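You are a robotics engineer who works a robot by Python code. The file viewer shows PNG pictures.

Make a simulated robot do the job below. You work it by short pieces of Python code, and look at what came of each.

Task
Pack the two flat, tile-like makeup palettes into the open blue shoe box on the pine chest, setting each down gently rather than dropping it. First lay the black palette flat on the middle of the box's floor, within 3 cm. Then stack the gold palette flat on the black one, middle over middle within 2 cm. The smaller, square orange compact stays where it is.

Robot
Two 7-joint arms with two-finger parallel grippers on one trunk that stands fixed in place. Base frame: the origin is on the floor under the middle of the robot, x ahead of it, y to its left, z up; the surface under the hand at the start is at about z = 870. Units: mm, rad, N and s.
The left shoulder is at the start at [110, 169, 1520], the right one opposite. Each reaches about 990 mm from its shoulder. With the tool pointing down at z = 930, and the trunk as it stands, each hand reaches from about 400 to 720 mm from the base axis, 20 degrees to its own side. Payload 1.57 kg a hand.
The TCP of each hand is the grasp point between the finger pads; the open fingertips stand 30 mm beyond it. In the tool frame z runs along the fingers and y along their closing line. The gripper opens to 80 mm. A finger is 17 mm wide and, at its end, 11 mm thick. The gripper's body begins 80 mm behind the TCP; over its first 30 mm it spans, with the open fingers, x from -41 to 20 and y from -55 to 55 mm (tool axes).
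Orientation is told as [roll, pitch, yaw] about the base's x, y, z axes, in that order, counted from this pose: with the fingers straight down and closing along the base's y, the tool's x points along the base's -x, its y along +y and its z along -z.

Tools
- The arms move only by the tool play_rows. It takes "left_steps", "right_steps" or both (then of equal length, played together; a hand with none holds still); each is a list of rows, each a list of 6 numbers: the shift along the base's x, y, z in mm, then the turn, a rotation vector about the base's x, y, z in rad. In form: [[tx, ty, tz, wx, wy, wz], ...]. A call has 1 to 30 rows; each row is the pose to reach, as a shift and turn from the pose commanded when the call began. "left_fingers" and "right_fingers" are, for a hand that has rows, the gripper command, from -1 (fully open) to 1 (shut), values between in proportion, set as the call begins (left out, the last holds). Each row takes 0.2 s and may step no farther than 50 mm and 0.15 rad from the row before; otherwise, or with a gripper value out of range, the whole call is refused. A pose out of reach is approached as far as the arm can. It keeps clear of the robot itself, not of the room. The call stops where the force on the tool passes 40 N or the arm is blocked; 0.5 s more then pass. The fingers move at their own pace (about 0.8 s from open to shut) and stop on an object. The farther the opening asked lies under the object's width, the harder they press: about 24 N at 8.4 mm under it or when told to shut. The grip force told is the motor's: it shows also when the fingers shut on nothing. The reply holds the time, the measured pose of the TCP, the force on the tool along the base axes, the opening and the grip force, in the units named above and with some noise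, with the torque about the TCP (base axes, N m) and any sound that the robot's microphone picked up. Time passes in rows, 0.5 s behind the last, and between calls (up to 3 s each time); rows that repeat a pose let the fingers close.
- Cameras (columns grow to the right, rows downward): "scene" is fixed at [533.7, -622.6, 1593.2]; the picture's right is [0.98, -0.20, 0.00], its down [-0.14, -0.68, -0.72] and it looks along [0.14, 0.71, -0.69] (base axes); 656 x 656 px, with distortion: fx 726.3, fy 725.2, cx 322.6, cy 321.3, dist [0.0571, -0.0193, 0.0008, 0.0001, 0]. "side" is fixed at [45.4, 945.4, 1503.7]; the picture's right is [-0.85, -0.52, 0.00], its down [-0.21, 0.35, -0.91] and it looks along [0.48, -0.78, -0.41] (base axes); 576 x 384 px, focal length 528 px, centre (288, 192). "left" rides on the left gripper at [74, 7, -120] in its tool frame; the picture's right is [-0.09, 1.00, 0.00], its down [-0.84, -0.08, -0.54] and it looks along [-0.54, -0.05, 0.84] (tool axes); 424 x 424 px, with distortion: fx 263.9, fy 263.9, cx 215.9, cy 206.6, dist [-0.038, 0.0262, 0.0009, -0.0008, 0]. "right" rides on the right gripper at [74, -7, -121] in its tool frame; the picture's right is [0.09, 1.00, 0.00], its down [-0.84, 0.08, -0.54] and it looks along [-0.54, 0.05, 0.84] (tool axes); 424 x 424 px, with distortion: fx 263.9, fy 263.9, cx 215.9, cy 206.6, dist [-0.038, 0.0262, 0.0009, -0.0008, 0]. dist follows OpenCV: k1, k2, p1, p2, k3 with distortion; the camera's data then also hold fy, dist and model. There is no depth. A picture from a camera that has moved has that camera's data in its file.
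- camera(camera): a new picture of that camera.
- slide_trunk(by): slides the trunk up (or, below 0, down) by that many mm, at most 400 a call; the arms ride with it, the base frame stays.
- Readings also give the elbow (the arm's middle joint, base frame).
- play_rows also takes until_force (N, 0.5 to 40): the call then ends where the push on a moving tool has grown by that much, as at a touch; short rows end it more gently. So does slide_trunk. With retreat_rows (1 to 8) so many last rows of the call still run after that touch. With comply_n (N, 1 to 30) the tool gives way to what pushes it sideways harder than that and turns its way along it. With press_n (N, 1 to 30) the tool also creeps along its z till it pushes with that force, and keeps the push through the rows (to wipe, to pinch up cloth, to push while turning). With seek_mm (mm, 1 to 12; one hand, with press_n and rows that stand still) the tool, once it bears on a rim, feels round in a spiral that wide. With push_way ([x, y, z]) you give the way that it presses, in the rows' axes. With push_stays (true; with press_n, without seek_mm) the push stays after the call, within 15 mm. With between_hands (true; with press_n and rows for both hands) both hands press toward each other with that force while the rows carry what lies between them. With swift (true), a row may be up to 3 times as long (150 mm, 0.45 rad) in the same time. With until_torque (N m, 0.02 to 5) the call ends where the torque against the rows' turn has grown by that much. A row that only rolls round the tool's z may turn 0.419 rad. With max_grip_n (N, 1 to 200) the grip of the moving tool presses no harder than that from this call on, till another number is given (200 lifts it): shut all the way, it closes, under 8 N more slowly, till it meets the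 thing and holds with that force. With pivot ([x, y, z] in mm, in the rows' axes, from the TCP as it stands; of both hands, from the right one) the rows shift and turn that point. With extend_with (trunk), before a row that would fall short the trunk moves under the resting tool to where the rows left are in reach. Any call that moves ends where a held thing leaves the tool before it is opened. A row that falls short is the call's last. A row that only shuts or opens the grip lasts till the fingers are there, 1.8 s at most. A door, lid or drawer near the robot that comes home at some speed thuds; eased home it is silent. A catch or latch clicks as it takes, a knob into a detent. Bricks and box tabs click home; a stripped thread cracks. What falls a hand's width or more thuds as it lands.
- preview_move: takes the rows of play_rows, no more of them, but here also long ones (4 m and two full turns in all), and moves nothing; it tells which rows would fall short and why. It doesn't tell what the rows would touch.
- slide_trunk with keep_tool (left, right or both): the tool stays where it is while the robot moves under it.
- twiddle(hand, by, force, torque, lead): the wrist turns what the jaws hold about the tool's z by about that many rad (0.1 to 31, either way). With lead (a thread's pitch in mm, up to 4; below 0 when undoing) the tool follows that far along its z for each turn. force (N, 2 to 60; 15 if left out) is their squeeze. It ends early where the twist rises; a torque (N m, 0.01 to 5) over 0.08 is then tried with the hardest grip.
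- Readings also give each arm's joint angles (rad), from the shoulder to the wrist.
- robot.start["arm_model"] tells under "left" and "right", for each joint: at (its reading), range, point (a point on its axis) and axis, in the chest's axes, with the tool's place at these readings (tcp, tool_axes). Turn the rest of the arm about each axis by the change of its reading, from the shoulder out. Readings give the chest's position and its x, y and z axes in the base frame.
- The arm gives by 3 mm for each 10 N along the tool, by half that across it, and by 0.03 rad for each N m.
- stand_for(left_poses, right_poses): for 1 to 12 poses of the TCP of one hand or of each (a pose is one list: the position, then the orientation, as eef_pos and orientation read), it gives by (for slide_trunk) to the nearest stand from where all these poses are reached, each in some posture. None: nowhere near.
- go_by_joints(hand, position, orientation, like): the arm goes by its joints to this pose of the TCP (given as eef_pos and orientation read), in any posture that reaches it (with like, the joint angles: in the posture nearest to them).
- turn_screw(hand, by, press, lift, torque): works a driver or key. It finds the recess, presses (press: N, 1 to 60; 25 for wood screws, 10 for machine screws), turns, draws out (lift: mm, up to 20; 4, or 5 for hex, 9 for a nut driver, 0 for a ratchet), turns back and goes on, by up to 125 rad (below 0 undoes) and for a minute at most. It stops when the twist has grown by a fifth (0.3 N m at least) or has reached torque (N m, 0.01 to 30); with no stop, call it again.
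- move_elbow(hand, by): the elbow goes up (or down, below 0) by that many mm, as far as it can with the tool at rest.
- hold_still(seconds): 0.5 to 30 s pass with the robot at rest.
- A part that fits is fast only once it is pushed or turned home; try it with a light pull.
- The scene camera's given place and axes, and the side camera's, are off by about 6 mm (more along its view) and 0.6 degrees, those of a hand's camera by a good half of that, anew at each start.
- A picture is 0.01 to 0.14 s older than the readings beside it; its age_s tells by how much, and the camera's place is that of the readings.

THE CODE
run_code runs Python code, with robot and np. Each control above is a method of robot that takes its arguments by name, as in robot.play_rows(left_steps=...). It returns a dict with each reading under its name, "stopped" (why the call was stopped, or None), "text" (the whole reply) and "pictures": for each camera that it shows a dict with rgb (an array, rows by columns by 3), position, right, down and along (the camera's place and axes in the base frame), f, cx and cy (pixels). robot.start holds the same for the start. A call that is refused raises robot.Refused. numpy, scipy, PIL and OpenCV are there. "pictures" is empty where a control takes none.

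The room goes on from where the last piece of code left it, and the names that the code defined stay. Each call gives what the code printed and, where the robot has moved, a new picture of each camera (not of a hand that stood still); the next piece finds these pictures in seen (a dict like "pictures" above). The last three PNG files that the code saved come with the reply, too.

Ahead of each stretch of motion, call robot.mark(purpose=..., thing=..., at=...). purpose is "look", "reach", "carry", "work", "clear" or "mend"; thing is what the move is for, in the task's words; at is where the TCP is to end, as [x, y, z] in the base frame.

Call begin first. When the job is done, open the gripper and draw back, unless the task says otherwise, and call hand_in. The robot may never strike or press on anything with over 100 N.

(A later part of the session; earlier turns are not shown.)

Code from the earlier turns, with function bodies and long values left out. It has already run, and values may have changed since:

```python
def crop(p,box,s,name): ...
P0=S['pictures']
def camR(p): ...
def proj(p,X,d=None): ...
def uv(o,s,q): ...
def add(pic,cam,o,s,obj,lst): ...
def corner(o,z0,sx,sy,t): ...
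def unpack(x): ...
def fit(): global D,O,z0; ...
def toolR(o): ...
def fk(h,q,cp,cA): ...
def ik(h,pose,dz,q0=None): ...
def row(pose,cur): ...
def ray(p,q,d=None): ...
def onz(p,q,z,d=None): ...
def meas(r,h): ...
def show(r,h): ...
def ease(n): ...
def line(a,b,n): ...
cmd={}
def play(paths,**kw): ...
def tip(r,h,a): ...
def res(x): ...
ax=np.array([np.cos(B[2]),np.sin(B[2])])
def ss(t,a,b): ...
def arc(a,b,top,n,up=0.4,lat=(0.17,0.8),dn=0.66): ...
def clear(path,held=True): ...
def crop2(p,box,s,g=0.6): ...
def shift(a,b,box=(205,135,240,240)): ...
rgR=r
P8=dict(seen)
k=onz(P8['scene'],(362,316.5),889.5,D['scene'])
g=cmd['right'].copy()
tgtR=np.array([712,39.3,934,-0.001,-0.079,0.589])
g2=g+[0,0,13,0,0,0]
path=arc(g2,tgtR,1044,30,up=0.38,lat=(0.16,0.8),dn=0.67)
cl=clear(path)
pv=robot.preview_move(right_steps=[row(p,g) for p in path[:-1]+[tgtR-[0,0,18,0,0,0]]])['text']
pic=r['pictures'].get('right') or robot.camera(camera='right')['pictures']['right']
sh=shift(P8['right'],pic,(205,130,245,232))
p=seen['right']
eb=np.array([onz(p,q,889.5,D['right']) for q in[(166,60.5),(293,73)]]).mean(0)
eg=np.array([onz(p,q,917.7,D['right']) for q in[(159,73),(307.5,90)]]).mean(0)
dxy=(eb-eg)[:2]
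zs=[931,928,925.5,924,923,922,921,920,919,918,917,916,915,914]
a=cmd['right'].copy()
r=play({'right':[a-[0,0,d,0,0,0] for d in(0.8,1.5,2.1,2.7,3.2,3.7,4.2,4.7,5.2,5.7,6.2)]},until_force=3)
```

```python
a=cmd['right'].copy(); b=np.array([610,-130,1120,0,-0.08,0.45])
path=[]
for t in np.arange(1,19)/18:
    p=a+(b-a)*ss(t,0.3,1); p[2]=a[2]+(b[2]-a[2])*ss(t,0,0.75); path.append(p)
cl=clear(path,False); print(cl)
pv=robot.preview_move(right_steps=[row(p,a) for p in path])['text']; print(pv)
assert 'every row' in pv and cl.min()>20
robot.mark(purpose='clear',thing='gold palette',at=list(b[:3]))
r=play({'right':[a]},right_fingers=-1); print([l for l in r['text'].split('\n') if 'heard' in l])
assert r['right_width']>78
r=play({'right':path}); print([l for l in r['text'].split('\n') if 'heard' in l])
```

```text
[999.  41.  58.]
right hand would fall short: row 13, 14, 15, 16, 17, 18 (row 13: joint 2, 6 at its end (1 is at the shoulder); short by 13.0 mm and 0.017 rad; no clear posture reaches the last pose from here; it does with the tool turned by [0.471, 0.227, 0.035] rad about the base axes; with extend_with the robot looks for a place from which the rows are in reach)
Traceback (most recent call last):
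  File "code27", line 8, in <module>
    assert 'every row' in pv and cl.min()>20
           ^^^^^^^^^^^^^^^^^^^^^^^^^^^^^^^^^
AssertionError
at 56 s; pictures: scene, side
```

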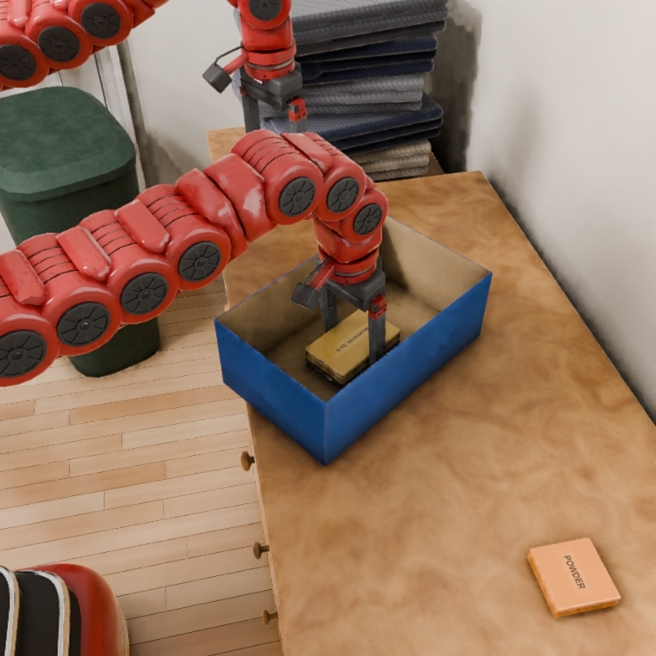

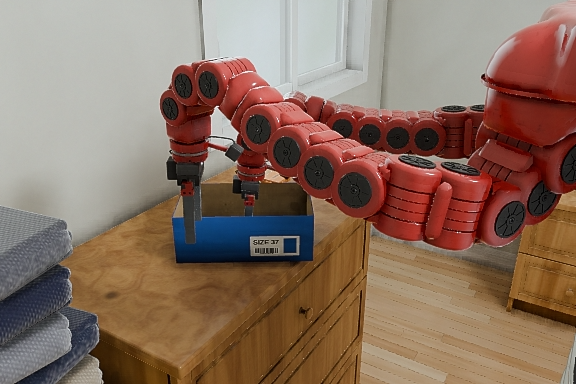

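```python
for b in([665,5,1090,0,-0.2,0.589],[675,12,1075,0,-0.2,0.589],[680,15,1060,0,-0.15,0.589]):
    b=np.array(b,float); path=[]
    for t in np.arange(1,14)/13:
        p=a+(b-a)*ss(t,0.3,1); p[2]=a[2]+(b[2]-a[2])*ss(t,0,1); path.append(p)
    cl=clear(path,False)
    pv=robot.preview_move(right_steps=[row(p,a) for p in path])['text']; print(b,cl,pv[:120])
    if 'every row' in pv: break
assert 'every row' in pv and cl.min()>20
robot.mark(purpose='clear',thing='gold palette',at=list(b[:3]))
r=play({'right':[a]},right_fingers=-1); print([l for l in r['text'].split('\n') if 'heard' in l])
assert r['right_width']>78
r=play({'right':path}); print([l for l in r['text'].split('\n') if 'heard' in l])
```

```text
[ 665.       5.    1090.       0.      -0.2      0.589] [999.  41.  57.] every row is in reach
stopped None t 57.8 right [712.8    37.6   922.3    -0.003  -0.083   0.587] F [0.9, 0.2, -0.5] T [0.04, 0.01, -0.01] w 79.9 g 0.0 q [-0.122, 0.513, -0.136, 0.051, 0.005, -0.553, -0.19] chest [4.4, 2.4, 1259.9]
[]
stopped None t 61.0 right [ 667.       2.7   1089.8      0.003   -0.193    0.586] F [0.8, -0.2, 0.1] T [0.01, 0.02, 0.0] w 79.9 g 0.1 q [0.56, 0.581, -0.534, 0.145, 0.188, -0.675, 0.03] chest [3.1, 1.6, 1257.5]
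[]
at 61 s; pictures: scene, right, side
```

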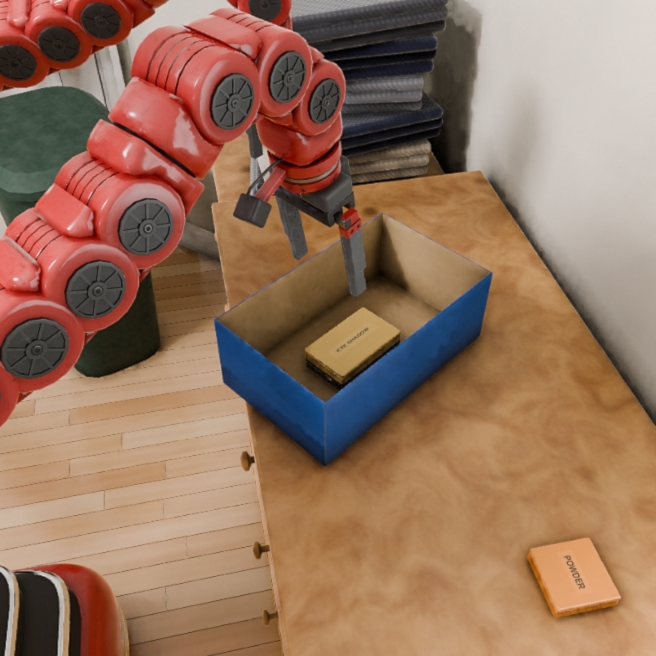

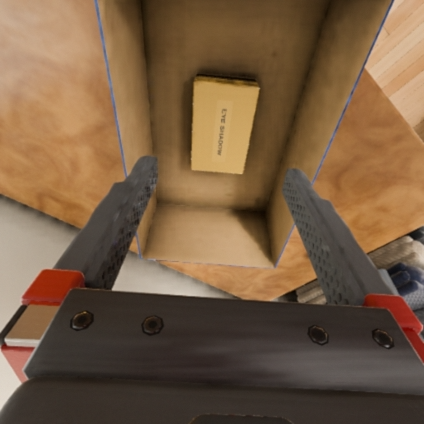

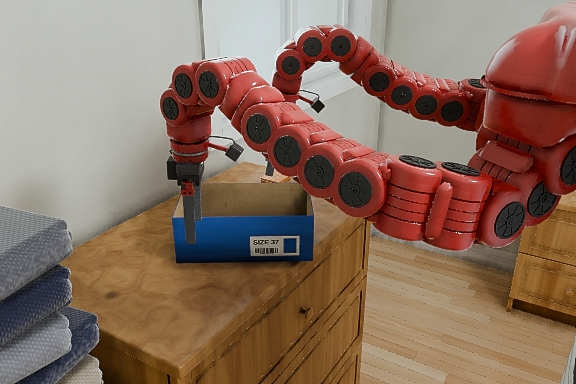

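```python
cs=np.array([onz(seen['scene'],q,907.5,D['scene']) for q in[(305,348),(362.5,306.5),(400,330),(343,376)]]).mean(0)
cr=np.array([onz(seen['right'],q,907.5,D['right']) for q in[(193,80),(260,88),(242.5,173.5),(191,169.5)]]).mean(0)
bx=np.array([onz(seen['scene'],q,984.2,D['scene']) for q in[(214.5,319),(382,212.5),(492,272),(325,403)]]).mean(0)
print('gold',cs,cr,'box',bx)
print('compact shift px',shift(P0['scene'],seen['scene'],(515,525,635,630)),'box shift px',shift(P0['scene'],seen['scene'],(290,395,370,475)))
crop2(seen['scene'],(285,285,425,400),7,0.7).save('a.png')
```

```text
gold [712.79875742  39.8157871  907.5       ] [710.94908565  37.82897373 907.5       ] box [717.02069327  41.96579829 984.2       ]
compact shift px [-0.26291496 -0.18862773] box shift px [-0.49257773  0.82428974]
at 61 s; pictures: a.png
```

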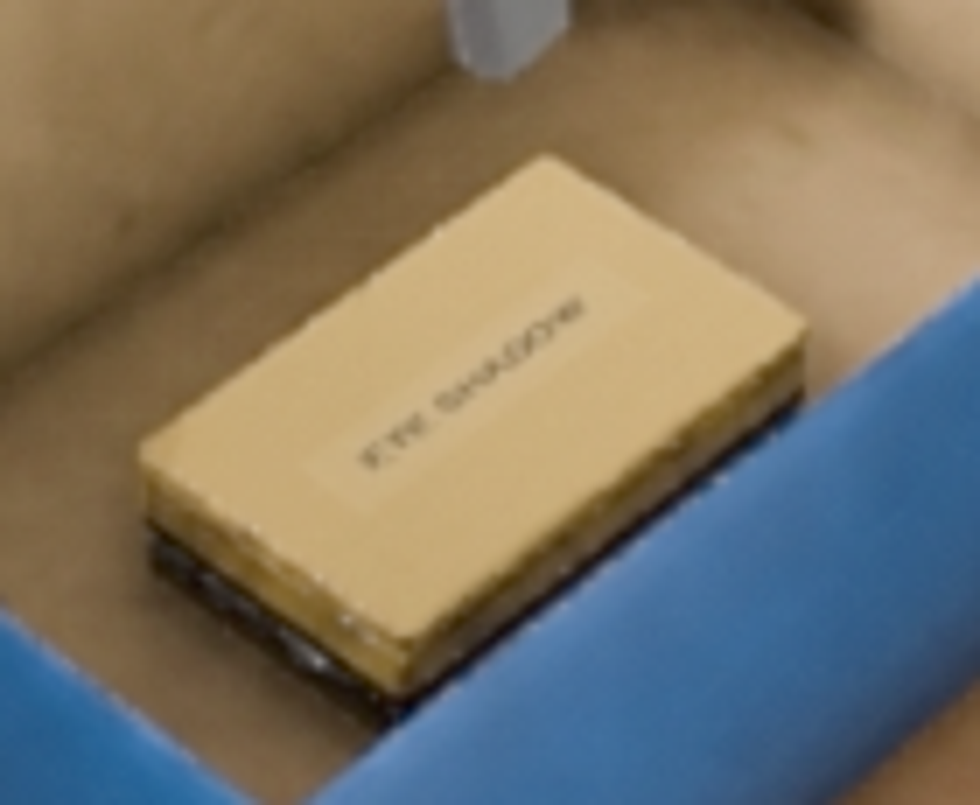

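Request:
hand_in()

```text
Handed in.
```

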